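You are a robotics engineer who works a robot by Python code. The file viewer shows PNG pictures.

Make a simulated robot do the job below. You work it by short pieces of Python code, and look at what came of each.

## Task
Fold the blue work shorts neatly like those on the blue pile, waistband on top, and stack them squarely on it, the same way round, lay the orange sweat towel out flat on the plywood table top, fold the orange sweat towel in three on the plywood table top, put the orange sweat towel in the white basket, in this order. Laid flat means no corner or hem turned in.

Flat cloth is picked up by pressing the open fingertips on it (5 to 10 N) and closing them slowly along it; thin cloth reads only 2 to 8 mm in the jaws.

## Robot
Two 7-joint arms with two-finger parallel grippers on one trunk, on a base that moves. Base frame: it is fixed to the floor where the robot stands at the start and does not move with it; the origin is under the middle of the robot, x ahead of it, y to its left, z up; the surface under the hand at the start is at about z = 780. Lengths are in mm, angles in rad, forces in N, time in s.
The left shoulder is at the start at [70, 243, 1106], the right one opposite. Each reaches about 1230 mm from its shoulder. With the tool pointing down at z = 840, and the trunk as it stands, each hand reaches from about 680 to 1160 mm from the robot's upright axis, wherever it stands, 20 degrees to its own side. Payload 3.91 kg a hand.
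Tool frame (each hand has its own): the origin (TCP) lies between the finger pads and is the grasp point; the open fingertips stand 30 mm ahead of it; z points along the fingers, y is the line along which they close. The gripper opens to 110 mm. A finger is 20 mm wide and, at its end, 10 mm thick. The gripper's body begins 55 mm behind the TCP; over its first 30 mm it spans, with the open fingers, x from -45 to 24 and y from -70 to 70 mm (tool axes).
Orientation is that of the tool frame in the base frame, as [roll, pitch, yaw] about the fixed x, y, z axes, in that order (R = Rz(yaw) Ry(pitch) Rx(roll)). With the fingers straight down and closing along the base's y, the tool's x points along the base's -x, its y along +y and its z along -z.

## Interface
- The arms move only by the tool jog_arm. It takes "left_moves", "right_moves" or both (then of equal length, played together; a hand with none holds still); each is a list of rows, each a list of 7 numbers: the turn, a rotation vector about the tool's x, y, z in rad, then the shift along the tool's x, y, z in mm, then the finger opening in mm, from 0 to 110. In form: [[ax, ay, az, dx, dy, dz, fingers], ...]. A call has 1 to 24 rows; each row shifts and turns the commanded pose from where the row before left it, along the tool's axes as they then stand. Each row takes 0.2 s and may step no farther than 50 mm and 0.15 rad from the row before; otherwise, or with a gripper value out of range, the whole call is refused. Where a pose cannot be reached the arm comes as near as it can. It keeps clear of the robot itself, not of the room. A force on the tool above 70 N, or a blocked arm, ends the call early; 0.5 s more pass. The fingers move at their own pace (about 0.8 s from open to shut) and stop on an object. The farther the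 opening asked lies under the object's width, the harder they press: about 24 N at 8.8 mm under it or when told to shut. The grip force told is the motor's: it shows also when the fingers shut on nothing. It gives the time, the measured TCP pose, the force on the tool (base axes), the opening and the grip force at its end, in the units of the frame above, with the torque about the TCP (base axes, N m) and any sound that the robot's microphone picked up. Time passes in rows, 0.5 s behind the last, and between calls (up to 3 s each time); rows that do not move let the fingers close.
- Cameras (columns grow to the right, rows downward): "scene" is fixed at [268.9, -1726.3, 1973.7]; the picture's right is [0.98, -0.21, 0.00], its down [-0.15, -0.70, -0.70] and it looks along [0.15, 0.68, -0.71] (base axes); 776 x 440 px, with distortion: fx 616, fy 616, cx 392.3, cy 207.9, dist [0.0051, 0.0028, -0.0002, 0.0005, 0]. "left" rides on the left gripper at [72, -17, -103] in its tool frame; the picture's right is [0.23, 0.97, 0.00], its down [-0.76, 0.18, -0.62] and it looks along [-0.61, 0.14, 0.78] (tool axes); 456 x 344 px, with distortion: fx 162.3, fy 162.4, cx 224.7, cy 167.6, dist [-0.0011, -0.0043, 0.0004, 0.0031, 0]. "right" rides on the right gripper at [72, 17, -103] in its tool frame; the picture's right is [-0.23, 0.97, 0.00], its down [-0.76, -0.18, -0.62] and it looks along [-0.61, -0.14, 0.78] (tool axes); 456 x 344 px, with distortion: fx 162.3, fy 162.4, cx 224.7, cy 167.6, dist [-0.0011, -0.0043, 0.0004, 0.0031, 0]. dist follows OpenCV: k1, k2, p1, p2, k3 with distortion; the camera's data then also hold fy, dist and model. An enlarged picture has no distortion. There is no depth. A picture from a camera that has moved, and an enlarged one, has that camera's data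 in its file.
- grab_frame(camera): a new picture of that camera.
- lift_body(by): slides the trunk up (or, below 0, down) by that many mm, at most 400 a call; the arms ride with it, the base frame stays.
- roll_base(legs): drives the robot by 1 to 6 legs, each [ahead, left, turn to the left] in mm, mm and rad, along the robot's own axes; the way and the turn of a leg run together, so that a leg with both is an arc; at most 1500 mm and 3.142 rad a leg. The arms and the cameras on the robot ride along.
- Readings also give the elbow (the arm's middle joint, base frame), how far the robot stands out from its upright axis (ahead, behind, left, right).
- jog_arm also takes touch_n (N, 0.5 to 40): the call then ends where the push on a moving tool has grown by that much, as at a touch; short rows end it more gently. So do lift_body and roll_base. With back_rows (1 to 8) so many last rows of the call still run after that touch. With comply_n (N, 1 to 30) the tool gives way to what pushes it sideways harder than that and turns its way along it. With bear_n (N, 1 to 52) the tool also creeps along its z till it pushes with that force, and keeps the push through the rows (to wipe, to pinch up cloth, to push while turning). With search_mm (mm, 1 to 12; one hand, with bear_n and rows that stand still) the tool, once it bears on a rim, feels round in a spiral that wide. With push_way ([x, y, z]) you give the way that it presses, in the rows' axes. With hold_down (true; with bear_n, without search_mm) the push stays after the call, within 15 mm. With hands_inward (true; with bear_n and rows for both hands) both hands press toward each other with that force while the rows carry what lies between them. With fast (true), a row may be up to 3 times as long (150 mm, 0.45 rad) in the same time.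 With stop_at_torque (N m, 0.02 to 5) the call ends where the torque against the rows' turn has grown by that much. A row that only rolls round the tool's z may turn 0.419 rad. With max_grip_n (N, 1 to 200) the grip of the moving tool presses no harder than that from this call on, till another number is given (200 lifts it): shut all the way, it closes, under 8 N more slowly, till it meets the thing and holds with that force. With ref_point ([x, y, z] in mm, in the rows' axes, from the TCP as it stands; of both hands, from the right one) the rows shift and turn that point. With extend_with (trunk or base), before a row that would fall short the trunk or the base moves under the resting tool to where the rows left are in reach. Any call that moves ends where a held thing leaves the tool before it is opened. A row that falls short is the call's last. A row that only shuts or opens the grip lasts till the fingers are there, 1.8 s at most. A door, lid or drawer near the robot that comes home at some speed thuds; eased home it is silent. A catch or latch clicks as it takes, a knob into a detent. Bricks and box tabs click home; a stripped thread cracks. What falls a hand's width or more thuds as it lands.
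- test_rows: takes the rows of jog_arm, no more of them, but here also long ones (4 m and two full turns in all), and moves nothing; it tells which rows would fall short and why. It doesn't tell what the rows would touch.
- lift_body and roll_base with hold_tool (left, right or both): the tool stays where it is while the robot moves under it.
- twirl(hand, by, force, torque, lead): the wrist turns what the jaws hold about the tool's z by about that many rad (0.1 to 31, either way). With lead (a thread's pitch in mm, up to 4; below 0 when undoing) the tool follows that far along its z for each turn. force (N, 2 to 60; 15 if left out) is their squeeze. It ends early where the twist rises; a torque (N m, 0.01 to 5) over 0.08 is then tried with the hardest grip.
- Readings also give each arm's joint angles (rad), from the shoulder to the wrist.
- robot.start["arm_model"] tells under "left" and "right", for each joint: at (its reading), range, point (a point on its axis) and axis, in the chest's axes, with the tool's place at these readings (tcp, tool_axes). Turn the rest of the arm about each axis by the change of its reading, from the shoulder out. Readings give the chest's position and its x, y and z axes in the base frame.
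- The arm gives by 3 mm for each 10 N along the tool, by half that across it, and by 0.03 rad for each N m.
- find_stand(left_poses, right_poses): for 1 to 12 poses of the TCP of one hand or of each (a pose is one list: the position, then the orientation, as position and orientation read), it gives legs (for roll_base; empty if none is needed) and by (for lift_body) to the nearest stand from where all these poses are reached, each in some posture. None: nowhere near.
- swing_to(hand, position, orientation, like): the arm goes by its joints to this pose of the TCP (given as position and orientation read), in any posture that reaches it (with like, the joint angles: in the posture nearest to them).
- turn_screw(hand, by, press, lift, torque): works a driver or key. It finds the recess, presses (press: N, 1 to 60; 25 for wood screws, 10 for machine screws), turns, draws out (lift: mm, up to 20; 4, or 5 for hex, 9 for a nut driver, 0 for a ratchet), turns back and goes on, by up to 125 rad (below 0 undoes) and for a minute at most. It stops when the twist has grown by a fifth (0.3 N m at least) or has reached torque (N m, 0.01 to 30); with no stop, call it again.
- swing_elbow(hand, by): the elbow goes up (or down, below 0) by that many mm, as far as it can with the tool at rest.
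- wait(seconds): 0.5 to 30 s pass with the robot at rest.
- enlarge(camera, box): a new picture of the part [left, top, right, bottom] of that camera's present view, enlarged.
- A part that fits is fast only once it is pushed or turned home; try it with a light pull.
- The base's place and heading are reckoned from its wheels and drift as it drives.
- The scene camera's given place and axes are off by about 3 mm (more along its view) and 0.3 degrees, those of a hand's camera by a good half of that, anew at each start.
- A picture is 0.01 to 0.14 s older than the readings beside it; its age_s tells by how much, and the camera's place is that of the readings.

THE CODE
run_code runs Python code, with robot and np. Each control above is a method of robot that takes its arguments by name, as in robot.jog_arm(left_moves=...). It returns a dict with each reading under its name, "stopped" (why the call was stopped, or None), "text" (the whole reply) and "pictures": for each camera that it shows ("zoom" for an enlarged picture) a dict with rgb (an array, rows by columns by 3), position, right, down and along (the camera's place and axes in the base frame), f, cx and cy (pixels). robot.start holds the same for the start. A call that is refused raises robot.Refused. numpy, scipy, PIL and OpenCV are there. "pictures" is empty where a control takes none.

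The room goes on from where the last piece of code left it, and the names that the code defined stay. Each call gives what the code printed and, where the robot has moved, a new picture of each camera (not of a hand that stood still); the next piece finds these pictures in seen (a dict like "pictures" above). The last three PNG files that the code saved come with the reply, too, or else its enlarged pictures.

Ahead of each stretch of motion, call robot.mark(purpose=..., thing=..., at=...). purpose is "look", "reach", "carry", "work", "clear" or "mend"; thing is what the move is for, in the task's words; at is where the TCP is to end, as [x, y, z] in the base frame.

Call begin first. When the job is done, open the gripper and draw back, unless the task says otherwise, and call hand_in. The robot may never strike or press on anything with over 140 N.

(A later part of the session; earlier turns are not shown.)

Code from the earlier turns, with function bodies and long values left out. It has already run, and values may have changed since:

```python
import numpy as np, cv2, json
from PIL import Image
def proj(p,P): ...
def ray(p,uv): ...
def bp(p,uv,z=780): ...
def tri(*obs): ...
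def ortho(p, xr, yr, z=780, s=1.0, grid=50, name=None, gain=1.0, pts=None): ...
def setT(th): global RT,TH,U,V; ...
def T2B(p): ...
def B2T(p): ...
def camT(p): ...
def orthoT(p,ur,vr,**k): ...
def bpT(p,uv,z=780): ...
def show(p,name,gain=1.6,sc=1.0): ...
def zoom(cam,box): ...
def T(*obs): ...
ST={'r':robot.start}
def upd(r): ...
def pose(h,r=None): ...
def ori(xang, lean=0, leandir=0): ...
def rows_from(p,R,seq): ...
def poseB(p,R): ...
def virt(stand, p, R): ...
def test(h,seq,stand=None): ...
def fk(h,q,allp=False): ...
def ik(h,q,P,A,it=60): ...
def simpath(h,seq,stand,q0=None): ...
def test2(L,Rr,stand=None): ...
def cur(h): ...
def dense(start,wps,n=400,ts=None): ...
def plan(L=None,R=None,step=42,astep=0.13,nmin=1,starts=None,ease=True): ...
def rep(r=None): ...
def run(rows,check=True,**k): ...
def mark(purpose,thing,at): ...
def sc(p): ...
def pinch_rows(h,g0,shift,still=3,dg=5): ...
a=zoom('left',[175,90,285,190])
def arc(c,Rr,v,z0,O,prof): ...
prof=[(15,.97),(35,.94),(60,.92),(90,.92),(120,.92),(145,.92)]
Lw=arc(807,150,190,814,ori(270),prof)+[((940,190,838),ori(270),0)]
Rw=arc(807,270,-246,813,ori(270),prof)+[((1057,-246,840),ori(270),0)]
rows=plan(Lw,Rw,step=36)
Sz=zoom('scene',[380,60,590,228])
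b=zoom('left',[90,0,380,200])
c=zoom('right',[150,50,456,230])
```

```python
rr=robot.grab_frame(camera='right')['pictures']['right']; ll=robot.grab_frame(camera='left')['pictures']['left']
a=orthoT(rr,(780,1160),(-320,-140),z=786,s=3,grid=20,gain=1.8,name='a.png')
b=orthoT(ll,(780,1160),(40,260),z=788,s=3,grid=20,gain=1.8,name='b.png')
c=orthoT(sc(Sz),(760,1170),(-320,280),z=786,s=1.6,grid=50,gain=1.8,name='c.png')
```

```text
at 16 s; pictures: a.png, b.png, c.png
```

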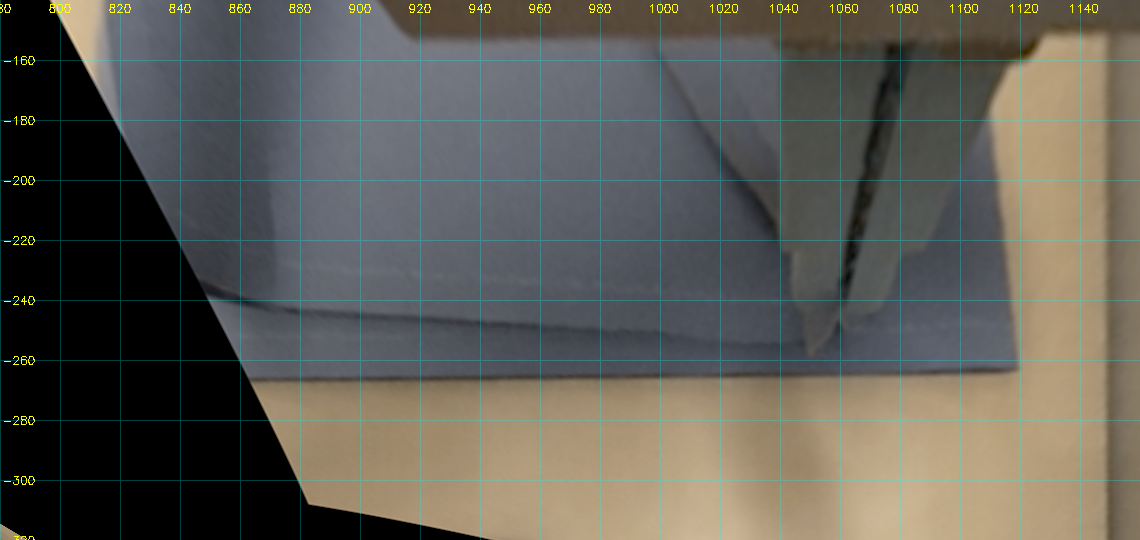

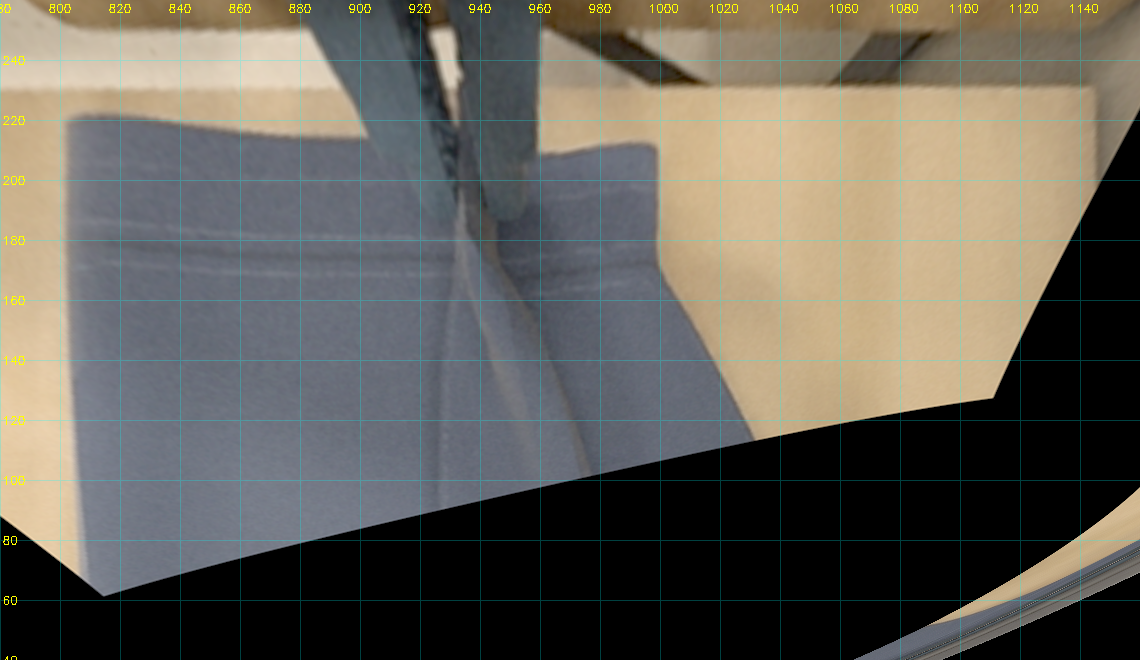

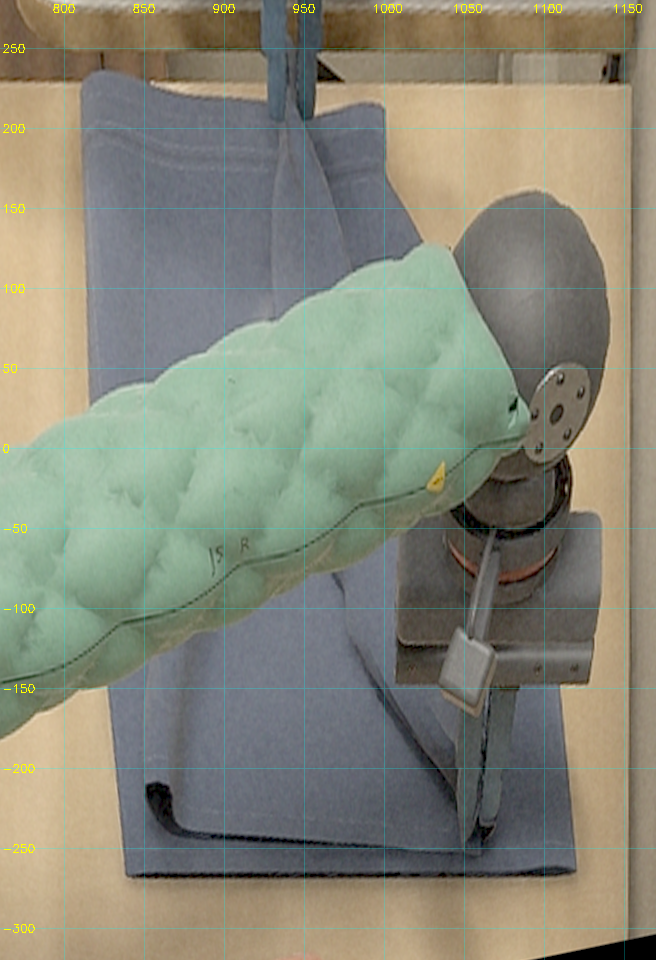

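```python
mark('work','blue work shorts',(1062,-257,828))
r=run(plan([((945,188,828),ori(270),0)],[((1062,-257,828),ori(270),0)],step=15))
mark('clear','blue work shorts',(1085,-250,900))
Lw=[((953,188,828),ori(270),30),((975,188,836),ori(270),40),((1005,185,860),ori(270),44),((1005,170,905),ori(270),50)]
Rw=[((1068,-257,828),ori(270,5,0),26),((1084,-257,836),ori(270,14,0),34),((1095,-255,858),ori(270,20,0),40),((1075,-245,905),ori(270,12,0),50)]
r=run(plan(Lw,Rw,step=16,astep=0.08))
Sz=zoom('scene',[420,70,590,228]); show(Sz,'a.png',1.6,1.6)
```

```text
stopped: None  t= 16.5
left [945.2 187.3 828.2] z [-0.  0. -1.] xang -90 F [ 0.4 -0.6  0.4] g 6.8 6.5 q [ 1.28 -0.13 -1.59  0.68 -1.78  1.35 -1.14]
right [1062.1 -256.7  827.9] z [-0. -0. -1.] xang -90 F [-0.6  1.6  0.1] g 2.3 23.9 q [ 0.79  0.85 -0.66  1.09  1.02 -1.56 -1.14]
NOT RUN: left hand would fall short: row 4, 5, 6 (row 4: joint 2 at its end (1 is at the shoulder); short by 7.0 mm and 0.0 rad; the last pose is in reach with the trunk moved by -150.0 mm; with extend_with the robot looks for a place from which the rows are in reach)
at 16 s; pictures: scene, right, left, a.png
```

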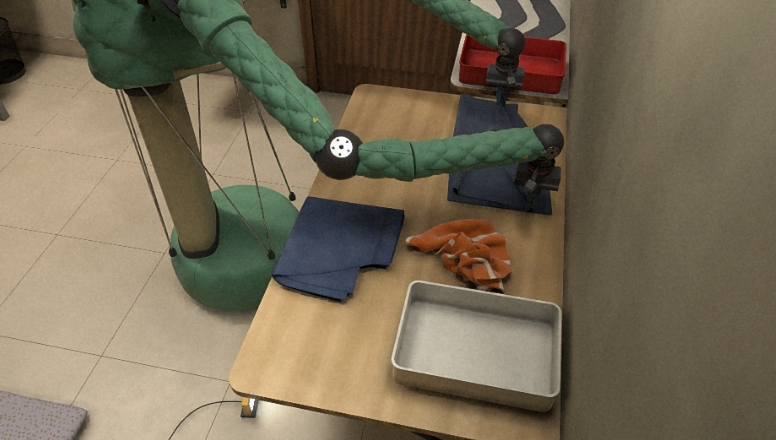

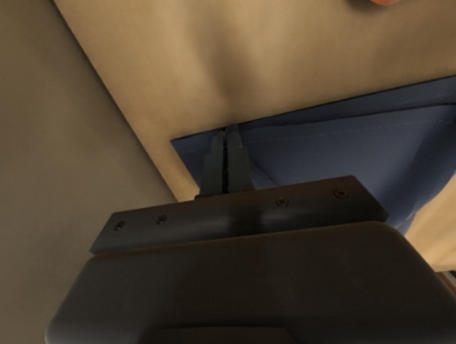

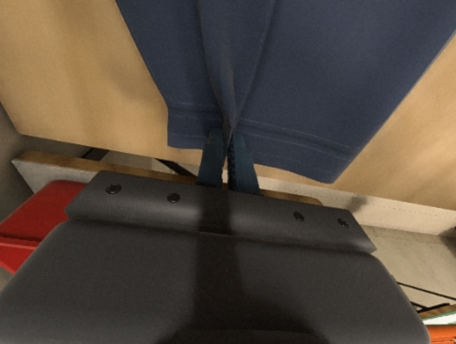

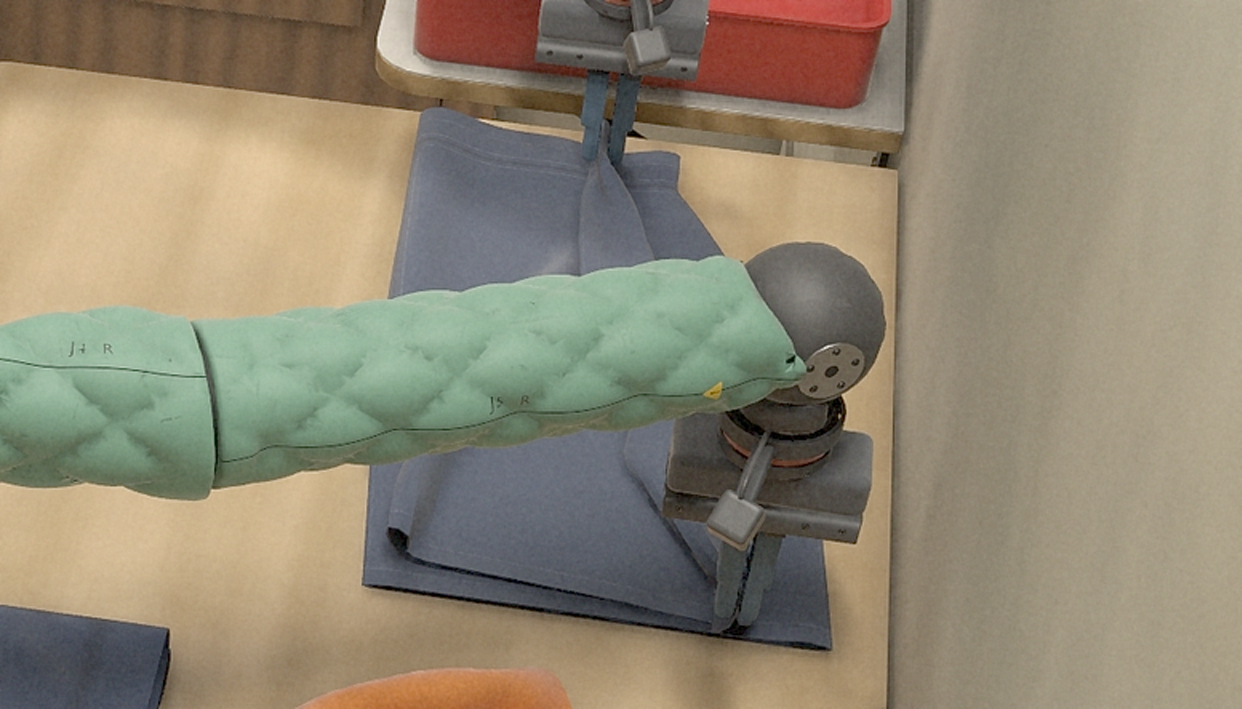

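```python
mark('clear','blue work shorts',(1075,-245,905))
Lw=[((953,188,828),ori(270,2,0),30),((975,188,836),ori(270,6,0),40),((1002,185,860),ori(270,10,0),44),((990,170,905),ori(270,8,0),50)]
r=run(plan(Lw,Rw,step=16,astep=0.08))
Sz=zoom('scene',[420,70,590,228]); show(Sz,'a.png',1.6,1.6)
```

```text
stopped: None  t= 19.8
left [989.6 170.8 904.6] z [ 0.14 -0.   -0.99] xang -90 F [0.  0.  0.4] g 50.9 0.1 q [ 1.35 -0.16 -1.57  0.68 -1.8   1.29 -1.12]
right [1074.1 -246.1  905.9] z [ 0.21  0.   -0.98] xang -90 F [-0.2 -0.1 -0.4] g 48.8 0.2 q [ 0.79  0.92 -0.64  1.27  0.96 -1.47 -1.04]
at 20 s; pictures: scene, right, left, a.png
```

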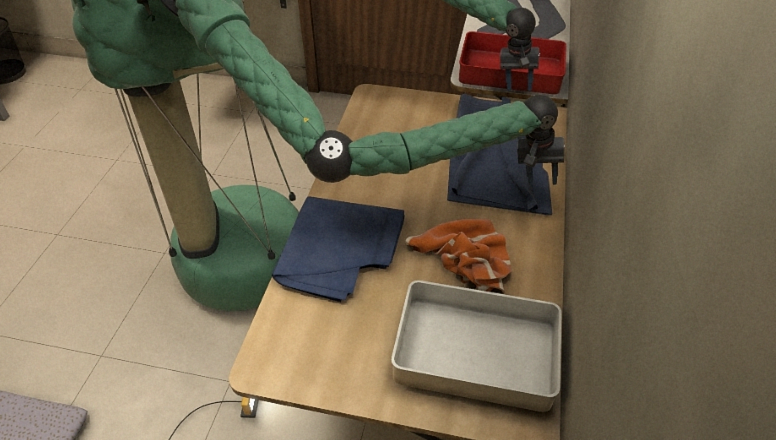

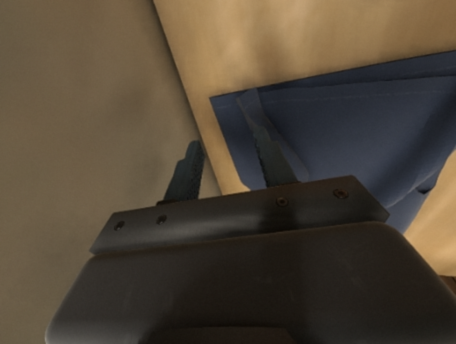

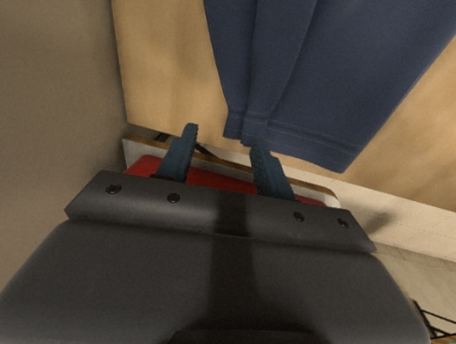

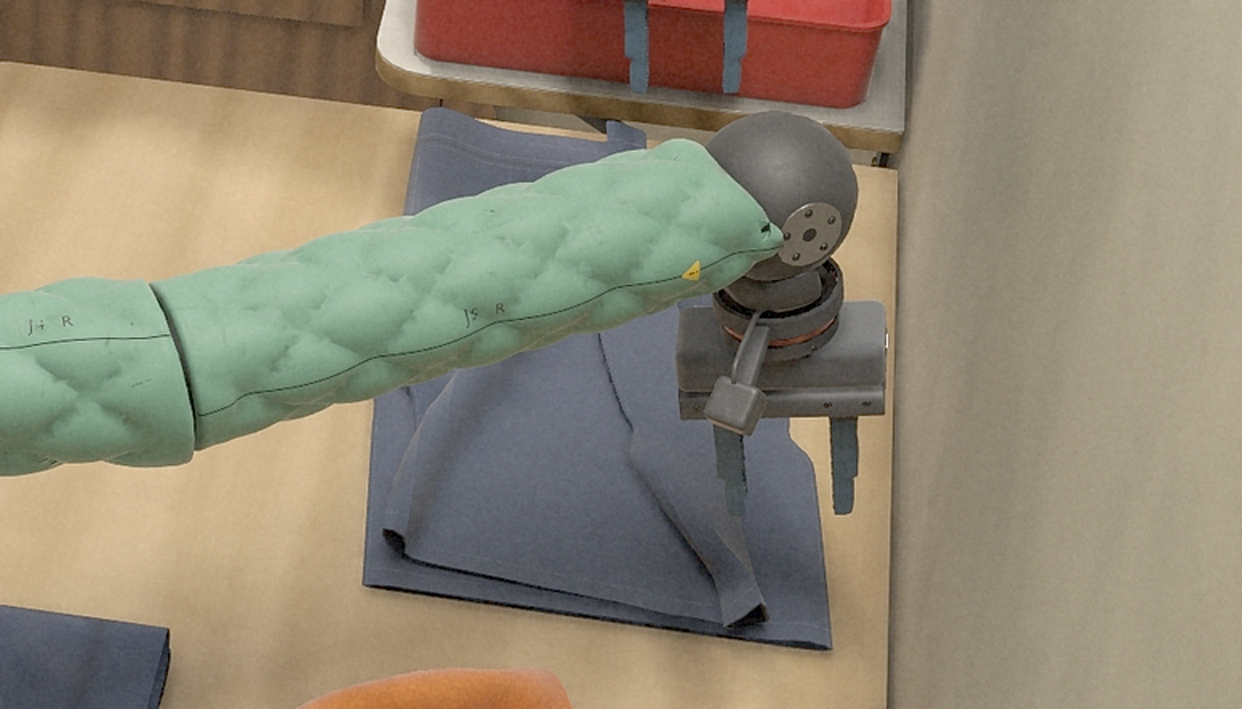

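```python
show(zoom('scene',[440,145,560,220]),'a.png',1.9,1.6)
b=zoom('left',[160,0,420,190]);show(b,'b.png',2.0,1.8)
c=zoom('right',[190,40,456,240]);show(c,'c.png',2.0,1.8)
```

```text
at 20 s; pictures: a.png, b.png, c.png
```

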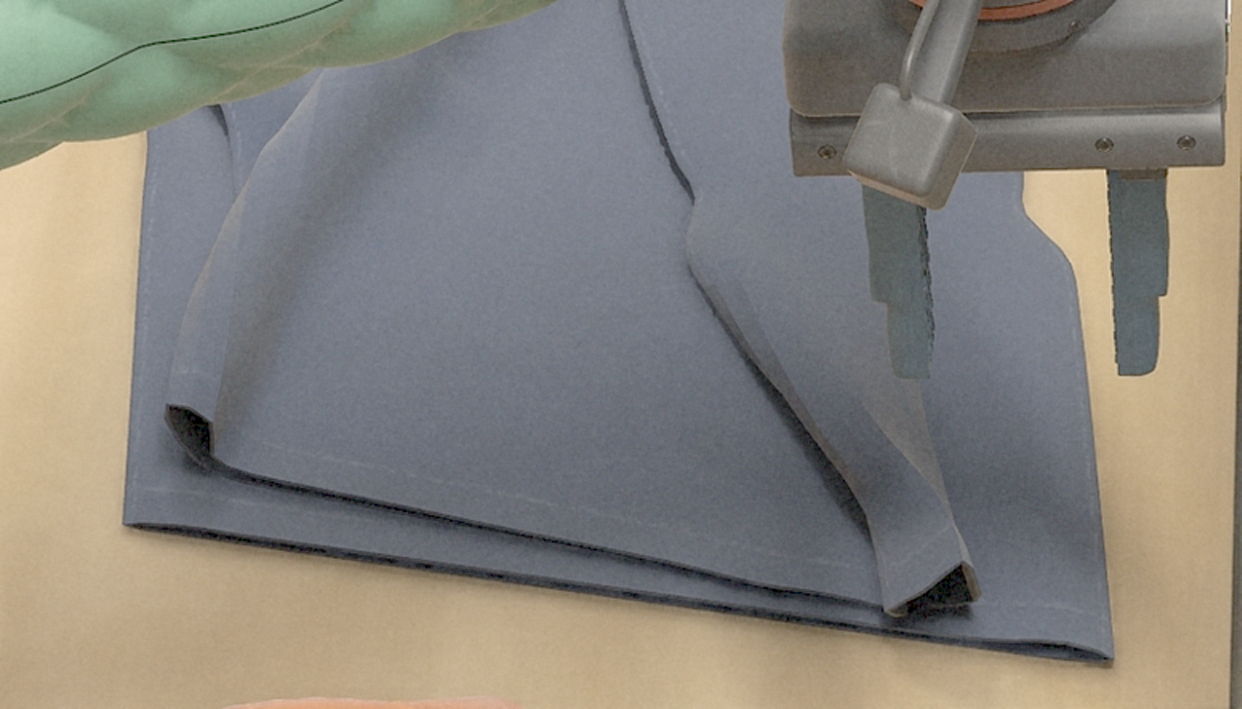

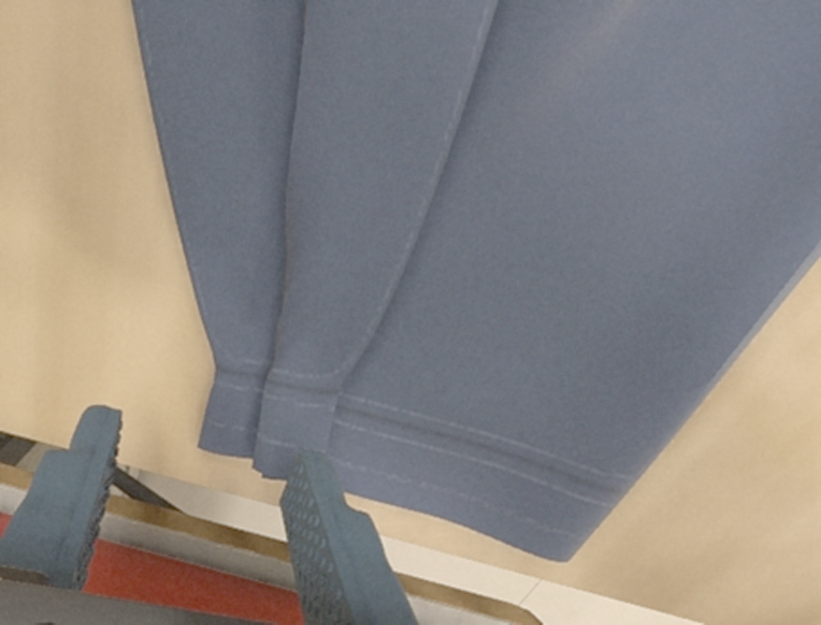

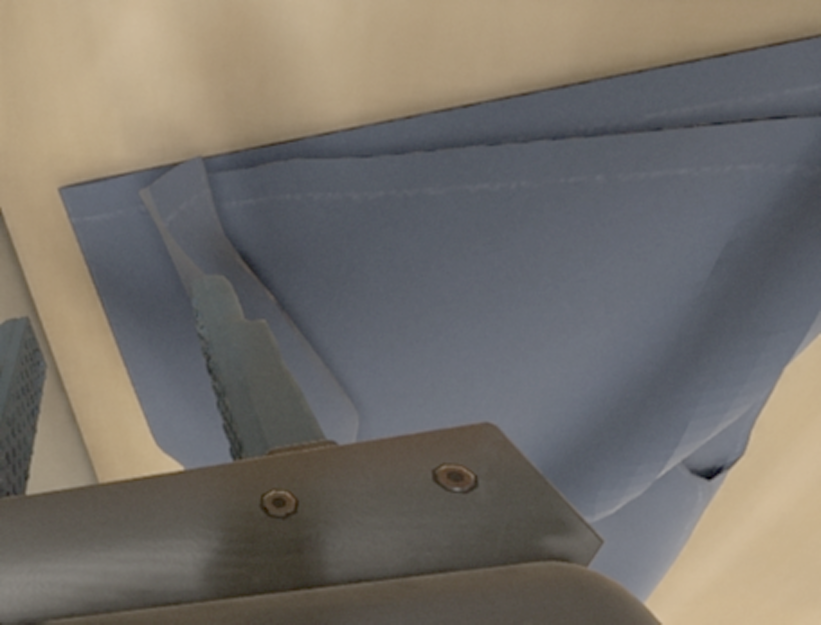

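```python
za=sc(zoom('scene',[440,145,560,220])); zc=zoom('right',[190,40,456,240]); zb=zoom('left',[160,0,420,190])
print('flap hem corner',T((za,(887/1.6,611/1.6)),(zc,(202/1.8,157/1.8))))
print('flap hem loop top',T((za,(968/1.6,565/1.6)),(zc,(141/1.8,192/1.8))))
print('flap hip corner',T((za,(688/1.6,262/1.6)),(zc,(357/1.8,412/1.8))))
print('lower hem corner',T((za,(1112/1.6,658/1.6)),(zc,(61/1.8,188/1.8))))
print('pleat',T((za,(226/1.6,112/1.6)),(zc,(722/1.8,470/1.8))))
for z in (800,810,820): print(z,'standing top',bpT(za,(168/1.6,406/1.6),z).round(),bpT(za,(212/1.6,423/1.6),z).round())
print('base of it',bpT(za,(208/1.6,467/1.6),785).round(),'lower inner corner',bpT(za,(124/1.6,523/1.6),782).round())
Sz=sc(zoom('scene',[420,70,590,228]))
a=orthoT(Sz,(780,1160),(-300,260),z=787,s=1.7,grid=50,gain=1.9)
b=orthoT(zb,(780,1160),(-300,260),z=790,s=1.7,grid=50,gain=1.9)
c=orthoT(zc,(780,1160),(-300,260),z=787,s=1.7,grid=50,gain=1.9)
b[int(300*1.7):]=c[int(300*1.7):]
Image.fromarray(np.hstack([a,b])).save('a.png')
```

```text
flap hem corner (array([1055.8, -266.3,  793.3]), array([0.4, 0.4]))
flap hem loop top (array([1076.4, -263.2,  813.1]), array([0.9, 0.9]))
flap hip corner (array([ 990.1, -129.4,  792.5]), array([0.1, 0.1]))
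lower hem corner (array([1120.1, -261.4,  782.4]), array([0.7, 0.7]))
pleat (array([ 846.1, -104.9,  808. ]), array([1.6, 1.6]))
800 standing top [ 846. -231.  800.] [ 860. -236.  800.]
810 standing top [ 847. -242.  810.] [ 860. -246.  810.]
820 standing top [ 848. -252.  820.] [ 861. -257.  820.]
base of it [ 860. -239.  785.] lower inner corner [ 839. -264.  782.]
at 20 s; pictures: a.png
```

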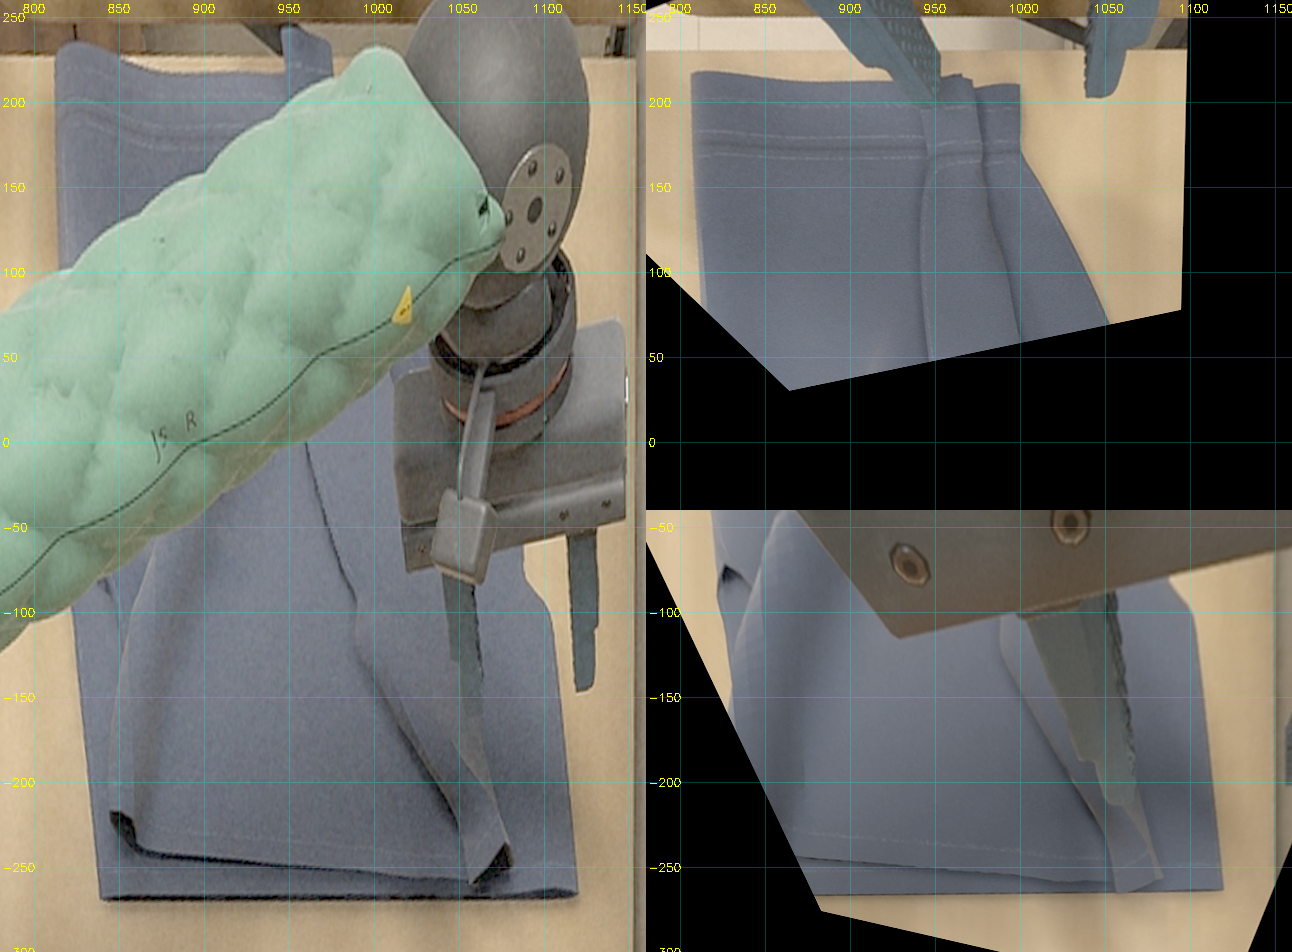

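```python
mark('mend','blue work shorts',(936,-70,818))
r=run(plan(None,[((990,-130,890),ori(215),90),((938,-72,850),ori(181),110),((936,-70,818),ori(180),110)],step=35))
c=zoom('right',[60,10,400,210]);show(c,'c.png',2.0,1.8)
```

```text
stopped: None  t= 23.3
left [989.6 170.8 904.5] z [ 0.14 -0.   -0.99] xang -90 F [0.1 0.  0.3] g 50.9 0.1 q [ 1.36 -0.16 -1.58  0.68 -1.8   1.29 -1.12]
right [936.9 -69.4 818.2] z [-0.01 -0.   -1.  ] xang 180 F [-0.1 -0.3 -0.1] g 107.6 0.0 q [ 0.58  0.65 -0.46  1.47  0.79 -1.77  0.72]
at 23 s; pictures: scene, right, c.png
```

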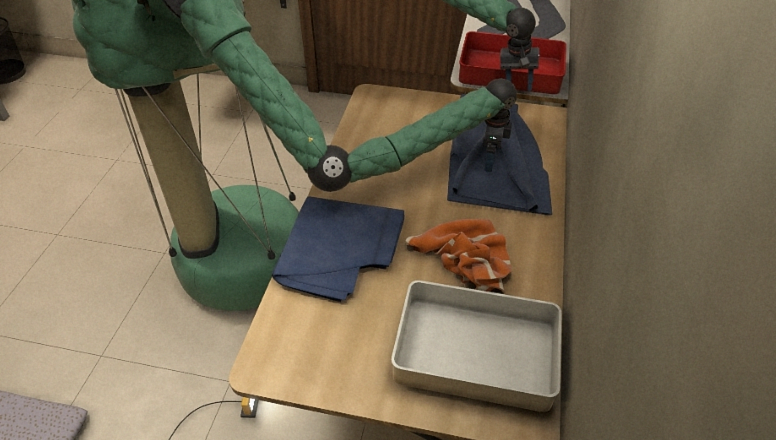

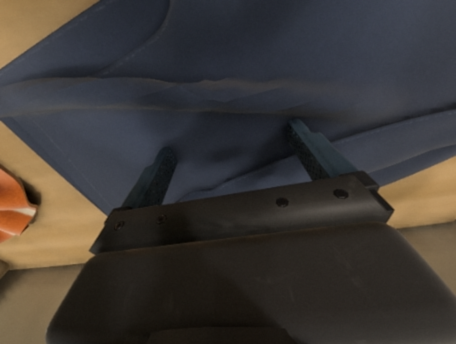

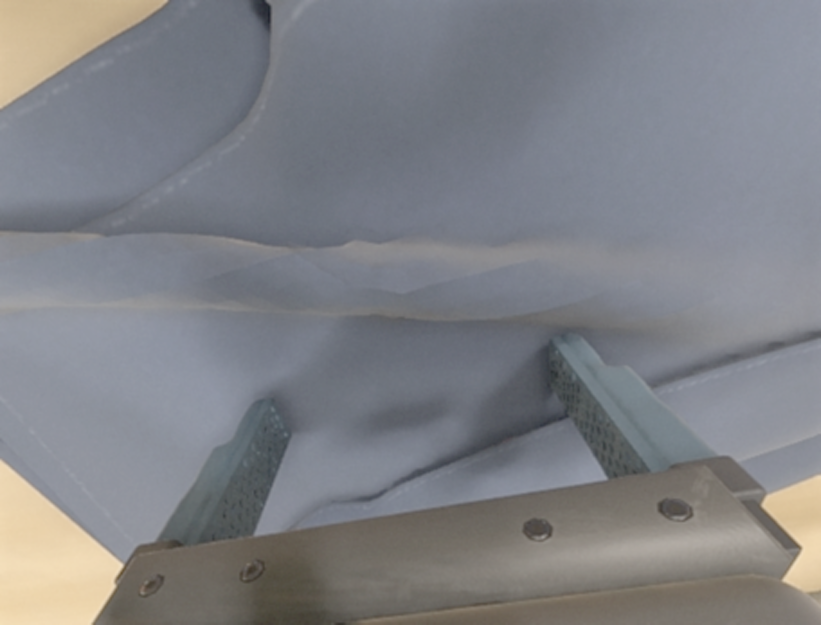

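```python
print(B2T(ST['r']['right_elbow']))
mark('mend','blue work shorts',(1030,-70,816))
r=run(plan(None,[((945,-70,816),ori(180),110),((1030,-70,816),ori(180),110)],step=14))
show(sc(zoom('scene',[420,85,590,228])),'a.png',1.8,1.6)
c=zoom('right',[60,10,400,210]);show(c,'c.png',2.0,1.8)
```

```text
[ 535.75314806 -374.66059886  947.        ]
stopped: None  t= 25.4
left [989.  170.6 905. ] z [ 0.14 -0.   -0.99] xang -90 F [0.  0.2 0.3] g 50.9 0.1 q [ 1.36 -0.16 -1.58  0.69 -1.8   1.29 -1.12]
right [1029.9  -69.6  816. ] z [ 0.  0. -1.] xang 180 F [-1.  -0.1  0.6] g 107.6 0.1 q [ 0.74  0.59 -0.5   1.17  0.75 -1.69  0.57]
at 25 s; pictures: scene, right, a.png, c.png
```

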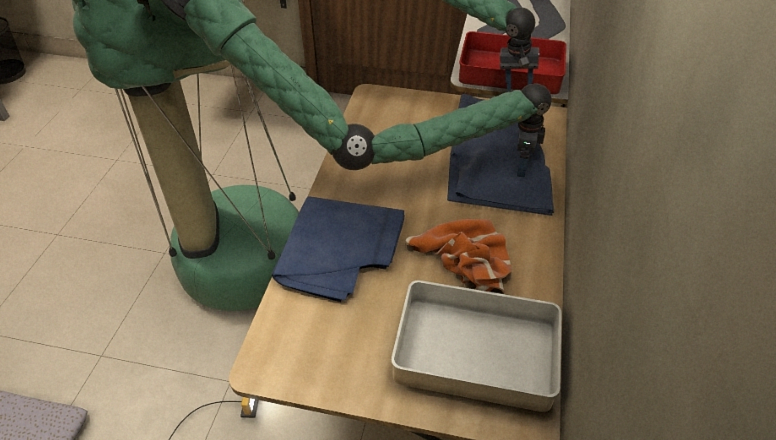

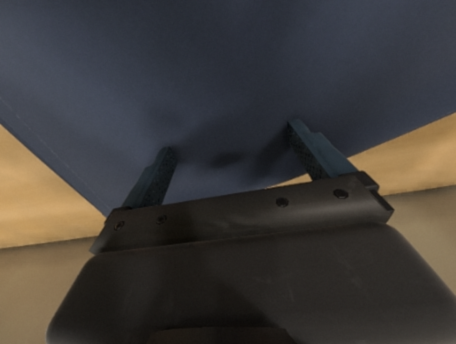

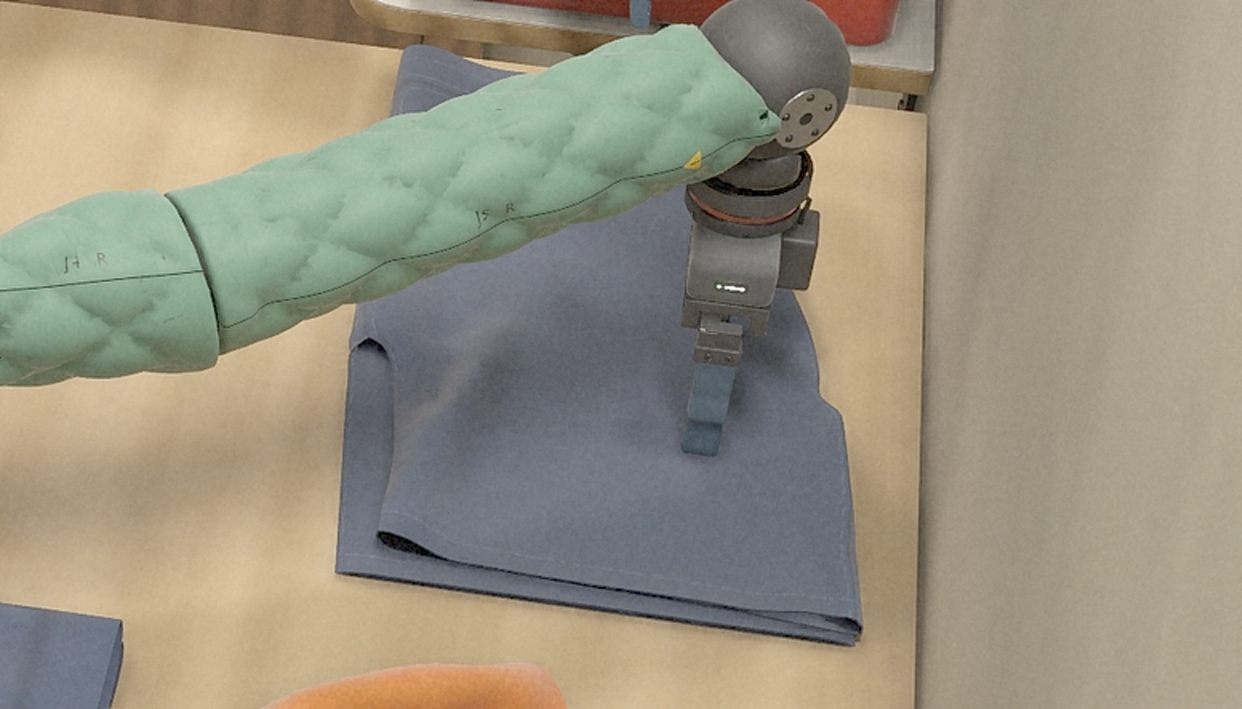

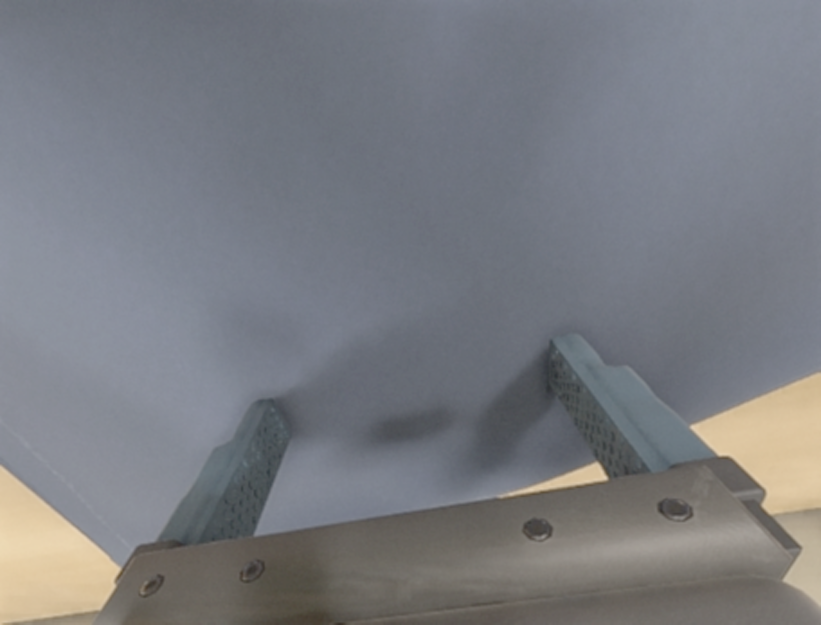

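```python
Sz=sc(zoom('scene',[420,70,590,228])); zb=zoom('left',[130,0,420,190]); rr=robot.grab_frame(camera='right')['pictures']['right']
a=orthoT(Sz,(780,1160),(-300,260),z=787,s=1.7,grid=50,gain=1.9)
b=orthoT(zb,(780,1160),(-300,260),z=790,s=1.7,grid=50,gain=1.9)
c=orthoT(rr,(780,1160),(-300,260),z=787,s=1.7,grid=50,gain=1.9)
b[int(230*1.7):]=c[int(230*1.7):]
Image.fromarray(np.hstack([a,b])).save('a.png')
show(zoom('scene',[440,145,560,220]),'b.png',2.0,1.6)
```

```text
at 25 s; pictures: a.png, b.png
```

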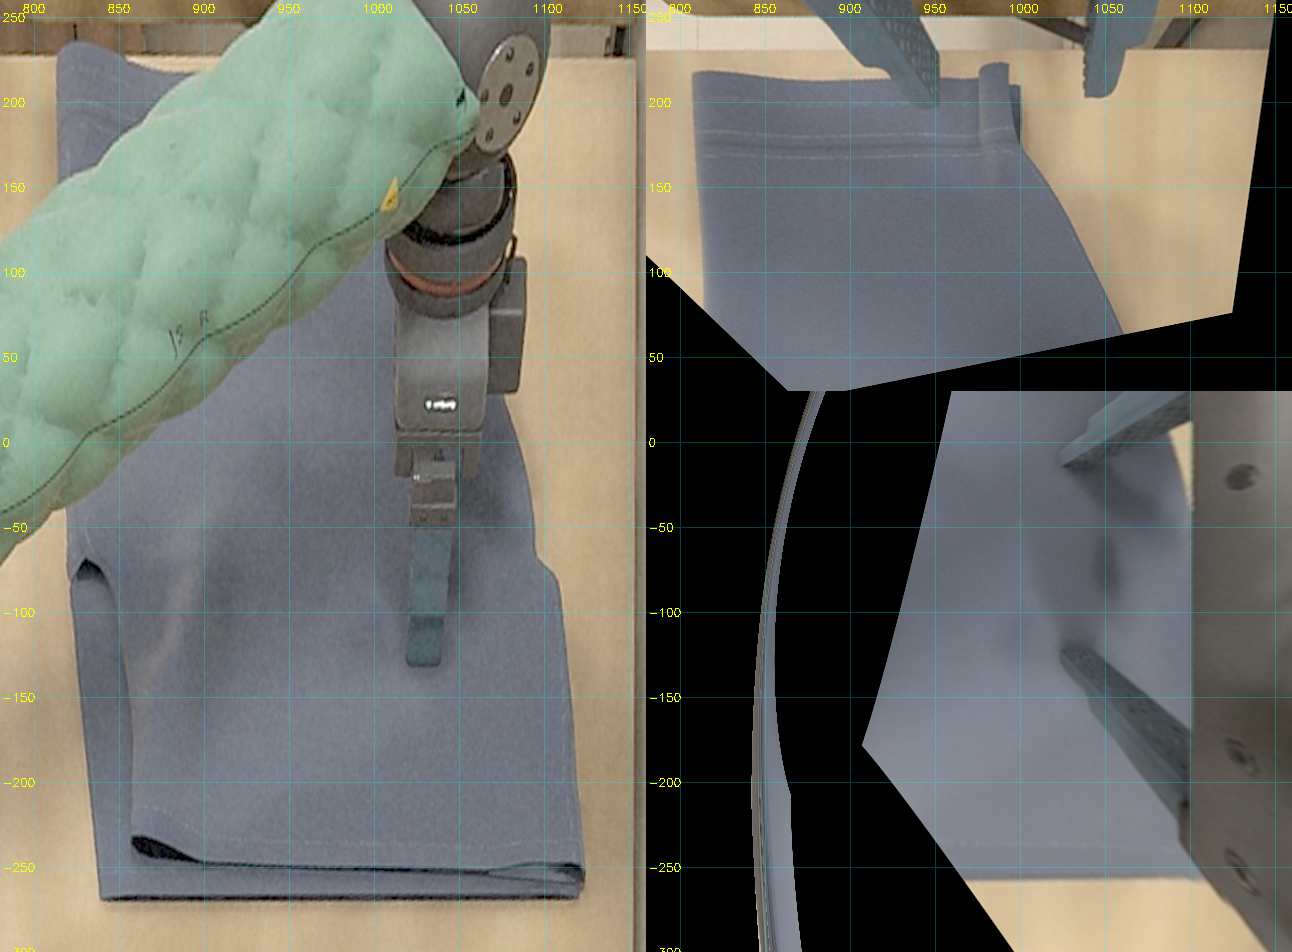

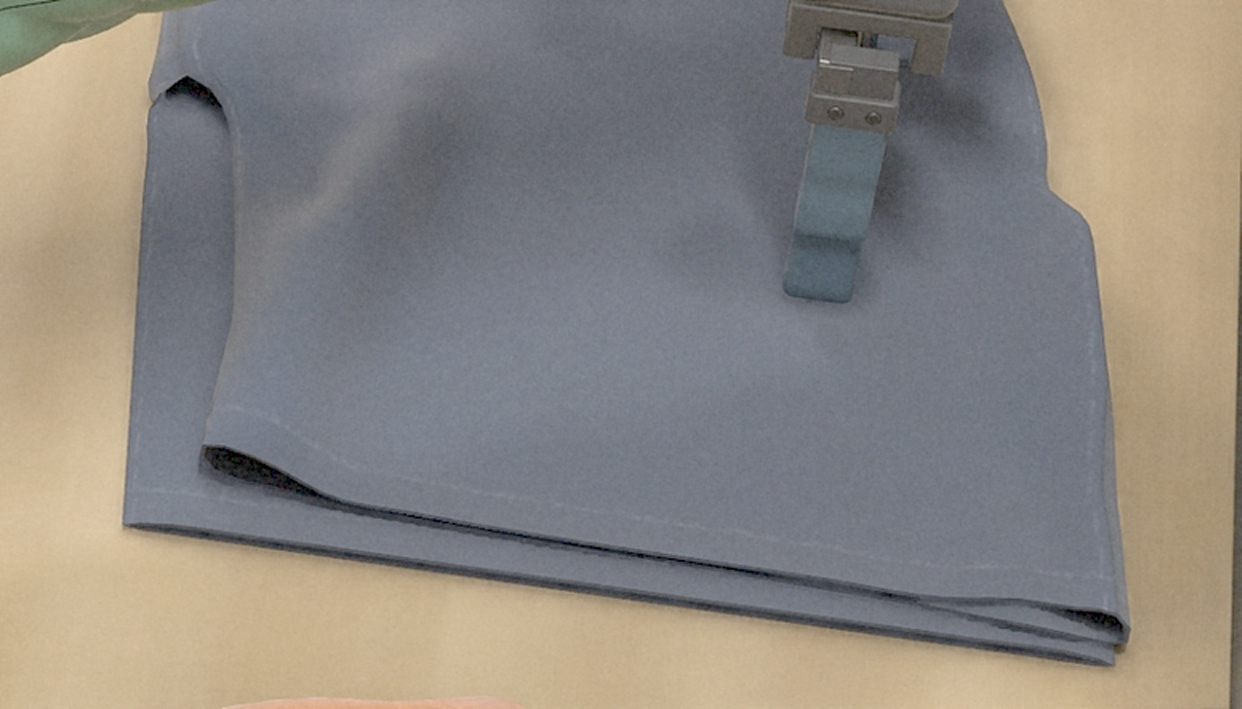

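```python
Lg=[((865,-60,880),ori(0),76),((865,-60,816),ori(0),76),((865,-60,1130),ori(0),0)]
Rg=[((1068,-60,850),ori(180),76),((1068,-60,816),ori(180),76),((1068,-60,1130),ori(180),0)]
print(test2(Lg,Rg))
Ll=[((750,-390,1130),ori(270),0),((670,-390,1020),ori(270,10,0),0),((560,-390,900),ori(270,40,0),0),((485,-390,825),ori(270,65,0),0),((440,-390,850),ori(270,65,0),0)]
Rl=[((750,-593,1130),ori(90),0),((670,-593,1020),ori(90,10,0),0),((560,-593,900),ori(90,40,0),0),((485,-593,825),ori(90,65,0),0),((440,-593,850),ori(90,65,0),0)]
for st in [(0,0,-6,0),(0,0,-20,0),(0,0,-36,0),(-50,-200,-10,0),(-100,-400,0,0)]:
    print(st,test2(Ll,Rl,st))
    simpath('left',Ll[::3],(*st[:3],190)); simpath('right',Rl[::3],(*st[:3],190))
```

```text
every row is in reach
(0, 0, -6, 0) every row is in reach
left [ 750 -390 1130] [ 1.52 -0.09 -1.46  1.18 -1.66  1.66 -0.2 ] err 0.000 elbow [ 617.   91. 1276.]
left [ 485 -390  825] [ 1.34 -0.36 -2.21  1.63 -2.69  1.85  0.78] err 0.000 elbow [ 549.  -32. 1163.]
right [ 750 -593 1130] [ 0.94  0.91 -0.59  1.58  1.17 -2.01  1.86] err 0.001 elbow [ 301. -692. 1122.]
right [ 485 -593  825] [-0.68  0.98  0.16  2.09  0.06 -0.31  2.46] err 0.000 elbow [-160. -682. 1043.]
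(0, 0, -20, 0) every row is in reach
left [ 750 -390 1130] [ 1.51  0.23 -1.45  1.39 -1.64  1.67 -0.07] err 0.000 elbow [ 681.  103. 1272.]
left [ 485 -390  825] [ 1.32 -0.11 -2.15  1.74 -2.7   1.96  0.83] err 0.000 elbow [ 599.  -58. 1147.]
right [ 750 -593 1130] [ 1.12  0.58 -0.77  1.41  1.08 -2.01  1.79] err 0.001 elbow [ 294. -660. 1124.]
right [ 485 -593  825] [-0.16  0.94 -0.28  2.02  0.39 -0.39  2.05] err 0.000 elbow [-180. -654.  972.]
(0, 0, -36, 0) every row is in reach
left [ 750 -390 1130] [ 1.5   0.61 -1.44  1.61 -1.62  1.67  0.05] err 0.000 elbow [ 739.  108. 1271.]
left [ 485 -390  825] [ 1.39  0.11 -2.21  1.87 -2.56  2.01  1.03] err 0.001 elbow [ 643. -133. 1180.]
right [ 750 -593 1130] [ 1.2   0.17 -0.79  1.17  0.9  -2.01  1.63] err 0.001 elbow [ 287. -593. 1129.]
right [ 485 -593  825] [ 0.16  0.65 -0.49  1.91  0.71 -0.57  1.51] err 0.000 elbow [-185. -553.  868.]
(-50, -200, -10, 0) every row is in reach
left [ 750 -390 1130] [ 1.52  0.35 -1.46  1.52 -1.62  1.67 -0.23] err 0.000 elbow [ 599.   85. 1274.]
left [ 485 -390  825] [ 1.38  0.06 -2.27  2.   -2.86  1.91  0.85] err 0.001 elbow [ 581.  -63. 1173.]
right [ 750 -593 1130] [ 1.11  0.61 -0.83  1.58  1.17 -2.01  2.13] err 0.001 elbow [ 344. -808. 1122.]
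right [ 485 -593  825] [-0.04  1.   -0.65  2.21 -0.32 -0.74  2.81] err 0.000 elbow [ -80. -892.  987.]
(-100, -400, 0, 0) left hand would fall short: row 4, 5 (row 4: joint 3, 5 at its end (1 is at the shoulder); short by 23.0 mm and 0.087 rad; another posture of the arm reaches the last pos
left [ 750 -390 1130] [ 1.53  0.42 -1.47  1.49 -1.61  1.66 -0.5 ] err 0.000 elbow [ 479.   29. 1279.]
left [ 485 -390  825] [ 1.64  0.03 -2.57  2.13 -2.86  1.67  1.11] err 0.079 elbow [ 512. -160. 1304.]
right [ 750 -593 1130] [ 1.13  0.55 -0.87  1.59  1.18 -2.01  2.39] err 0.001 elbow [ 411. -903. 1121.]
right [ 485 -593  825] [ 0.3   0.89 -1.1   2.24 -0.46 -1.19  3.  ] err 0.001 elbow [   98. -1042.   955.]
at 25 s; pictures: scene
```

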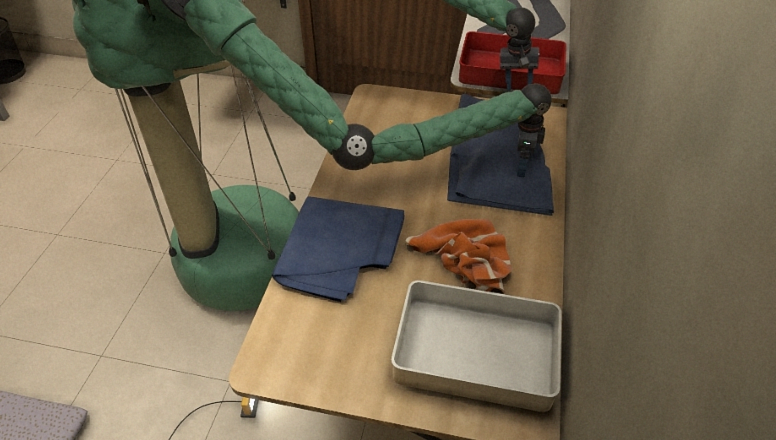

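```python
mark('reach','blue work shorts',(1068,-60,819))
Lw=[((920,60,900),ori(315),65),((868,-52,865),ori(357),76),((865,-60,820),ori(360),76)]
Rw=[((1040,-68,845),ori(180),100),((1067,-61,842),ori(180),76),((1068,-60,819),ori(180),76)]
r=run(plan(Lw,Rw,step=35))
show(zoom('scene',[420,85,590,228]),'a.png',1.8,1.6)
```

```text
stopped: None  t= 29.2
left [865.4 -60.2 820.3] z [-0. -0. -1.] xang 0 F [0.2 0.2 0.1] g 76.0 0.0 q [ 1.2  -0.31 -1.59  0.84 -1.91  1.4   0.77]
right [1068.1  -60.5  819. ] z [-0.  0. -1.] xang 180 F [-0.1 -0.2  0. ] g 76.9 0.0 q [ 0.83  0.54 -0.52  1.02  0.72 -1.66  0.51]
at 29 s; pictures: scene, right, left, a.png
```

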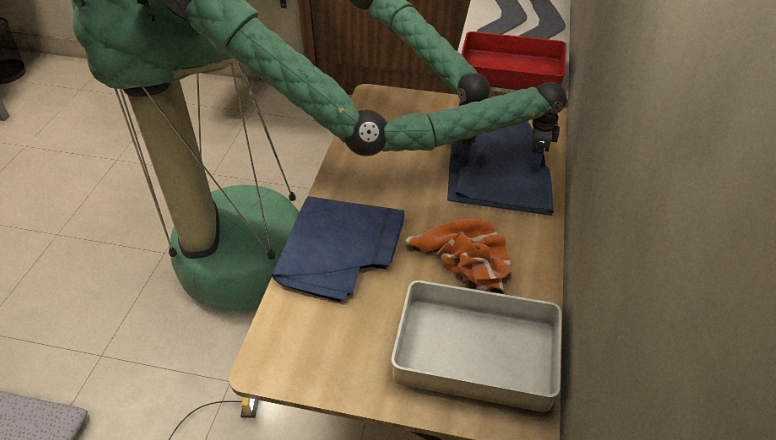

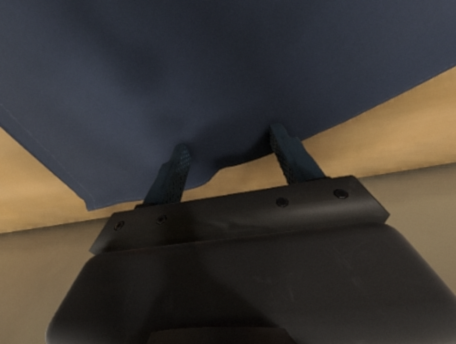

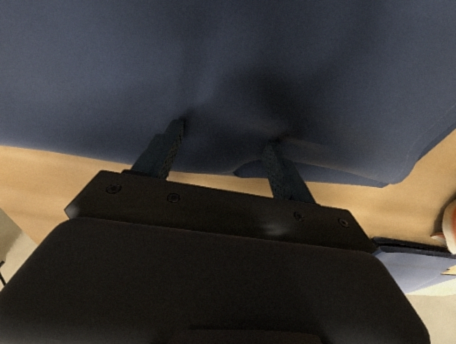

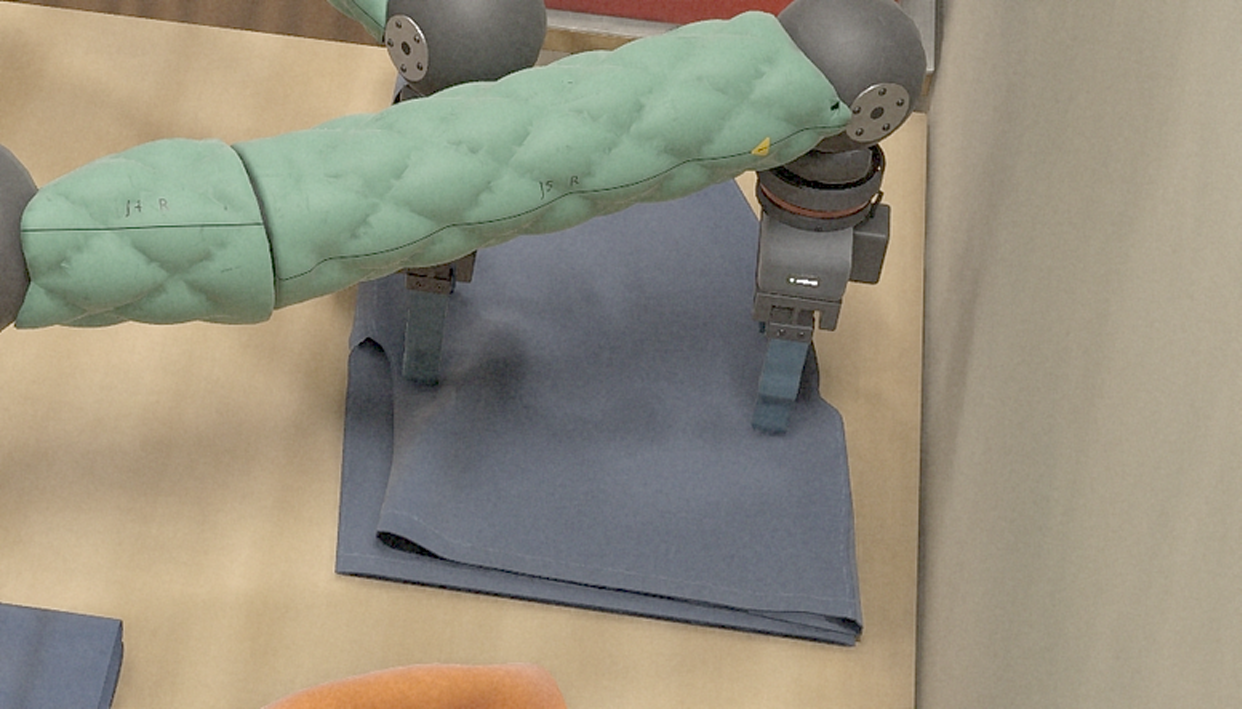

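```python
mark('work','blue work shorts',(1068,-60,814))
def pinch_rows2(g0,still=4,dg=5,last=16,tail=4):
    gs=list(np.arange(g0-dg,last-0.1,-dg))
    return [[0,0,0,0,0,0,float(g)] for g in [g0]*still+gs+[0]*tail]
rows={'left_moves':pinch_rows2(76),'right_moves':pinch_rows2(76)}
r=run(rows,check=False,bear_n=9)
show(zoom('scene',[420,85,590,228]),'a.png',1.8,1.6)
a=zoom('left',[130,60,330,210]);b=zoom('right',[130,60,330,210])
def pair(a,b,name,gain=2.2,w=1400):
    im=np.hstack([np.clip(255*(x['rgb']/255.)**(1/gain),0,255).astype(np.uint8) for x in(a,b)])
    Image.fromarray(im).resize((w,int(w*im.shape[0]/im.shape[1]))).save(name)
pair(a,b,'b.png')
```

```text
stopped: None  t= 36.5
left [865.2 -59.7 814.6] z [-0. -0. -1.] xang -0 F [ 0.8  0.9 10. ] g 8.6 19.8 q [ 1.19 -0.32 -1.59  0.82 -1.91  1.4   0.76]
right [1068.   -59.9  814.1] z [ 0.01 -0.   -1.  ] xang -180 F [0.4 0.9 7.5] g 9.4 24.2 q [ 0.83  0.53 -0.52  1.    0.72 -1.64  0.5 ]
at 37 s; pictures: scene, right, left, a.png, b.png
```

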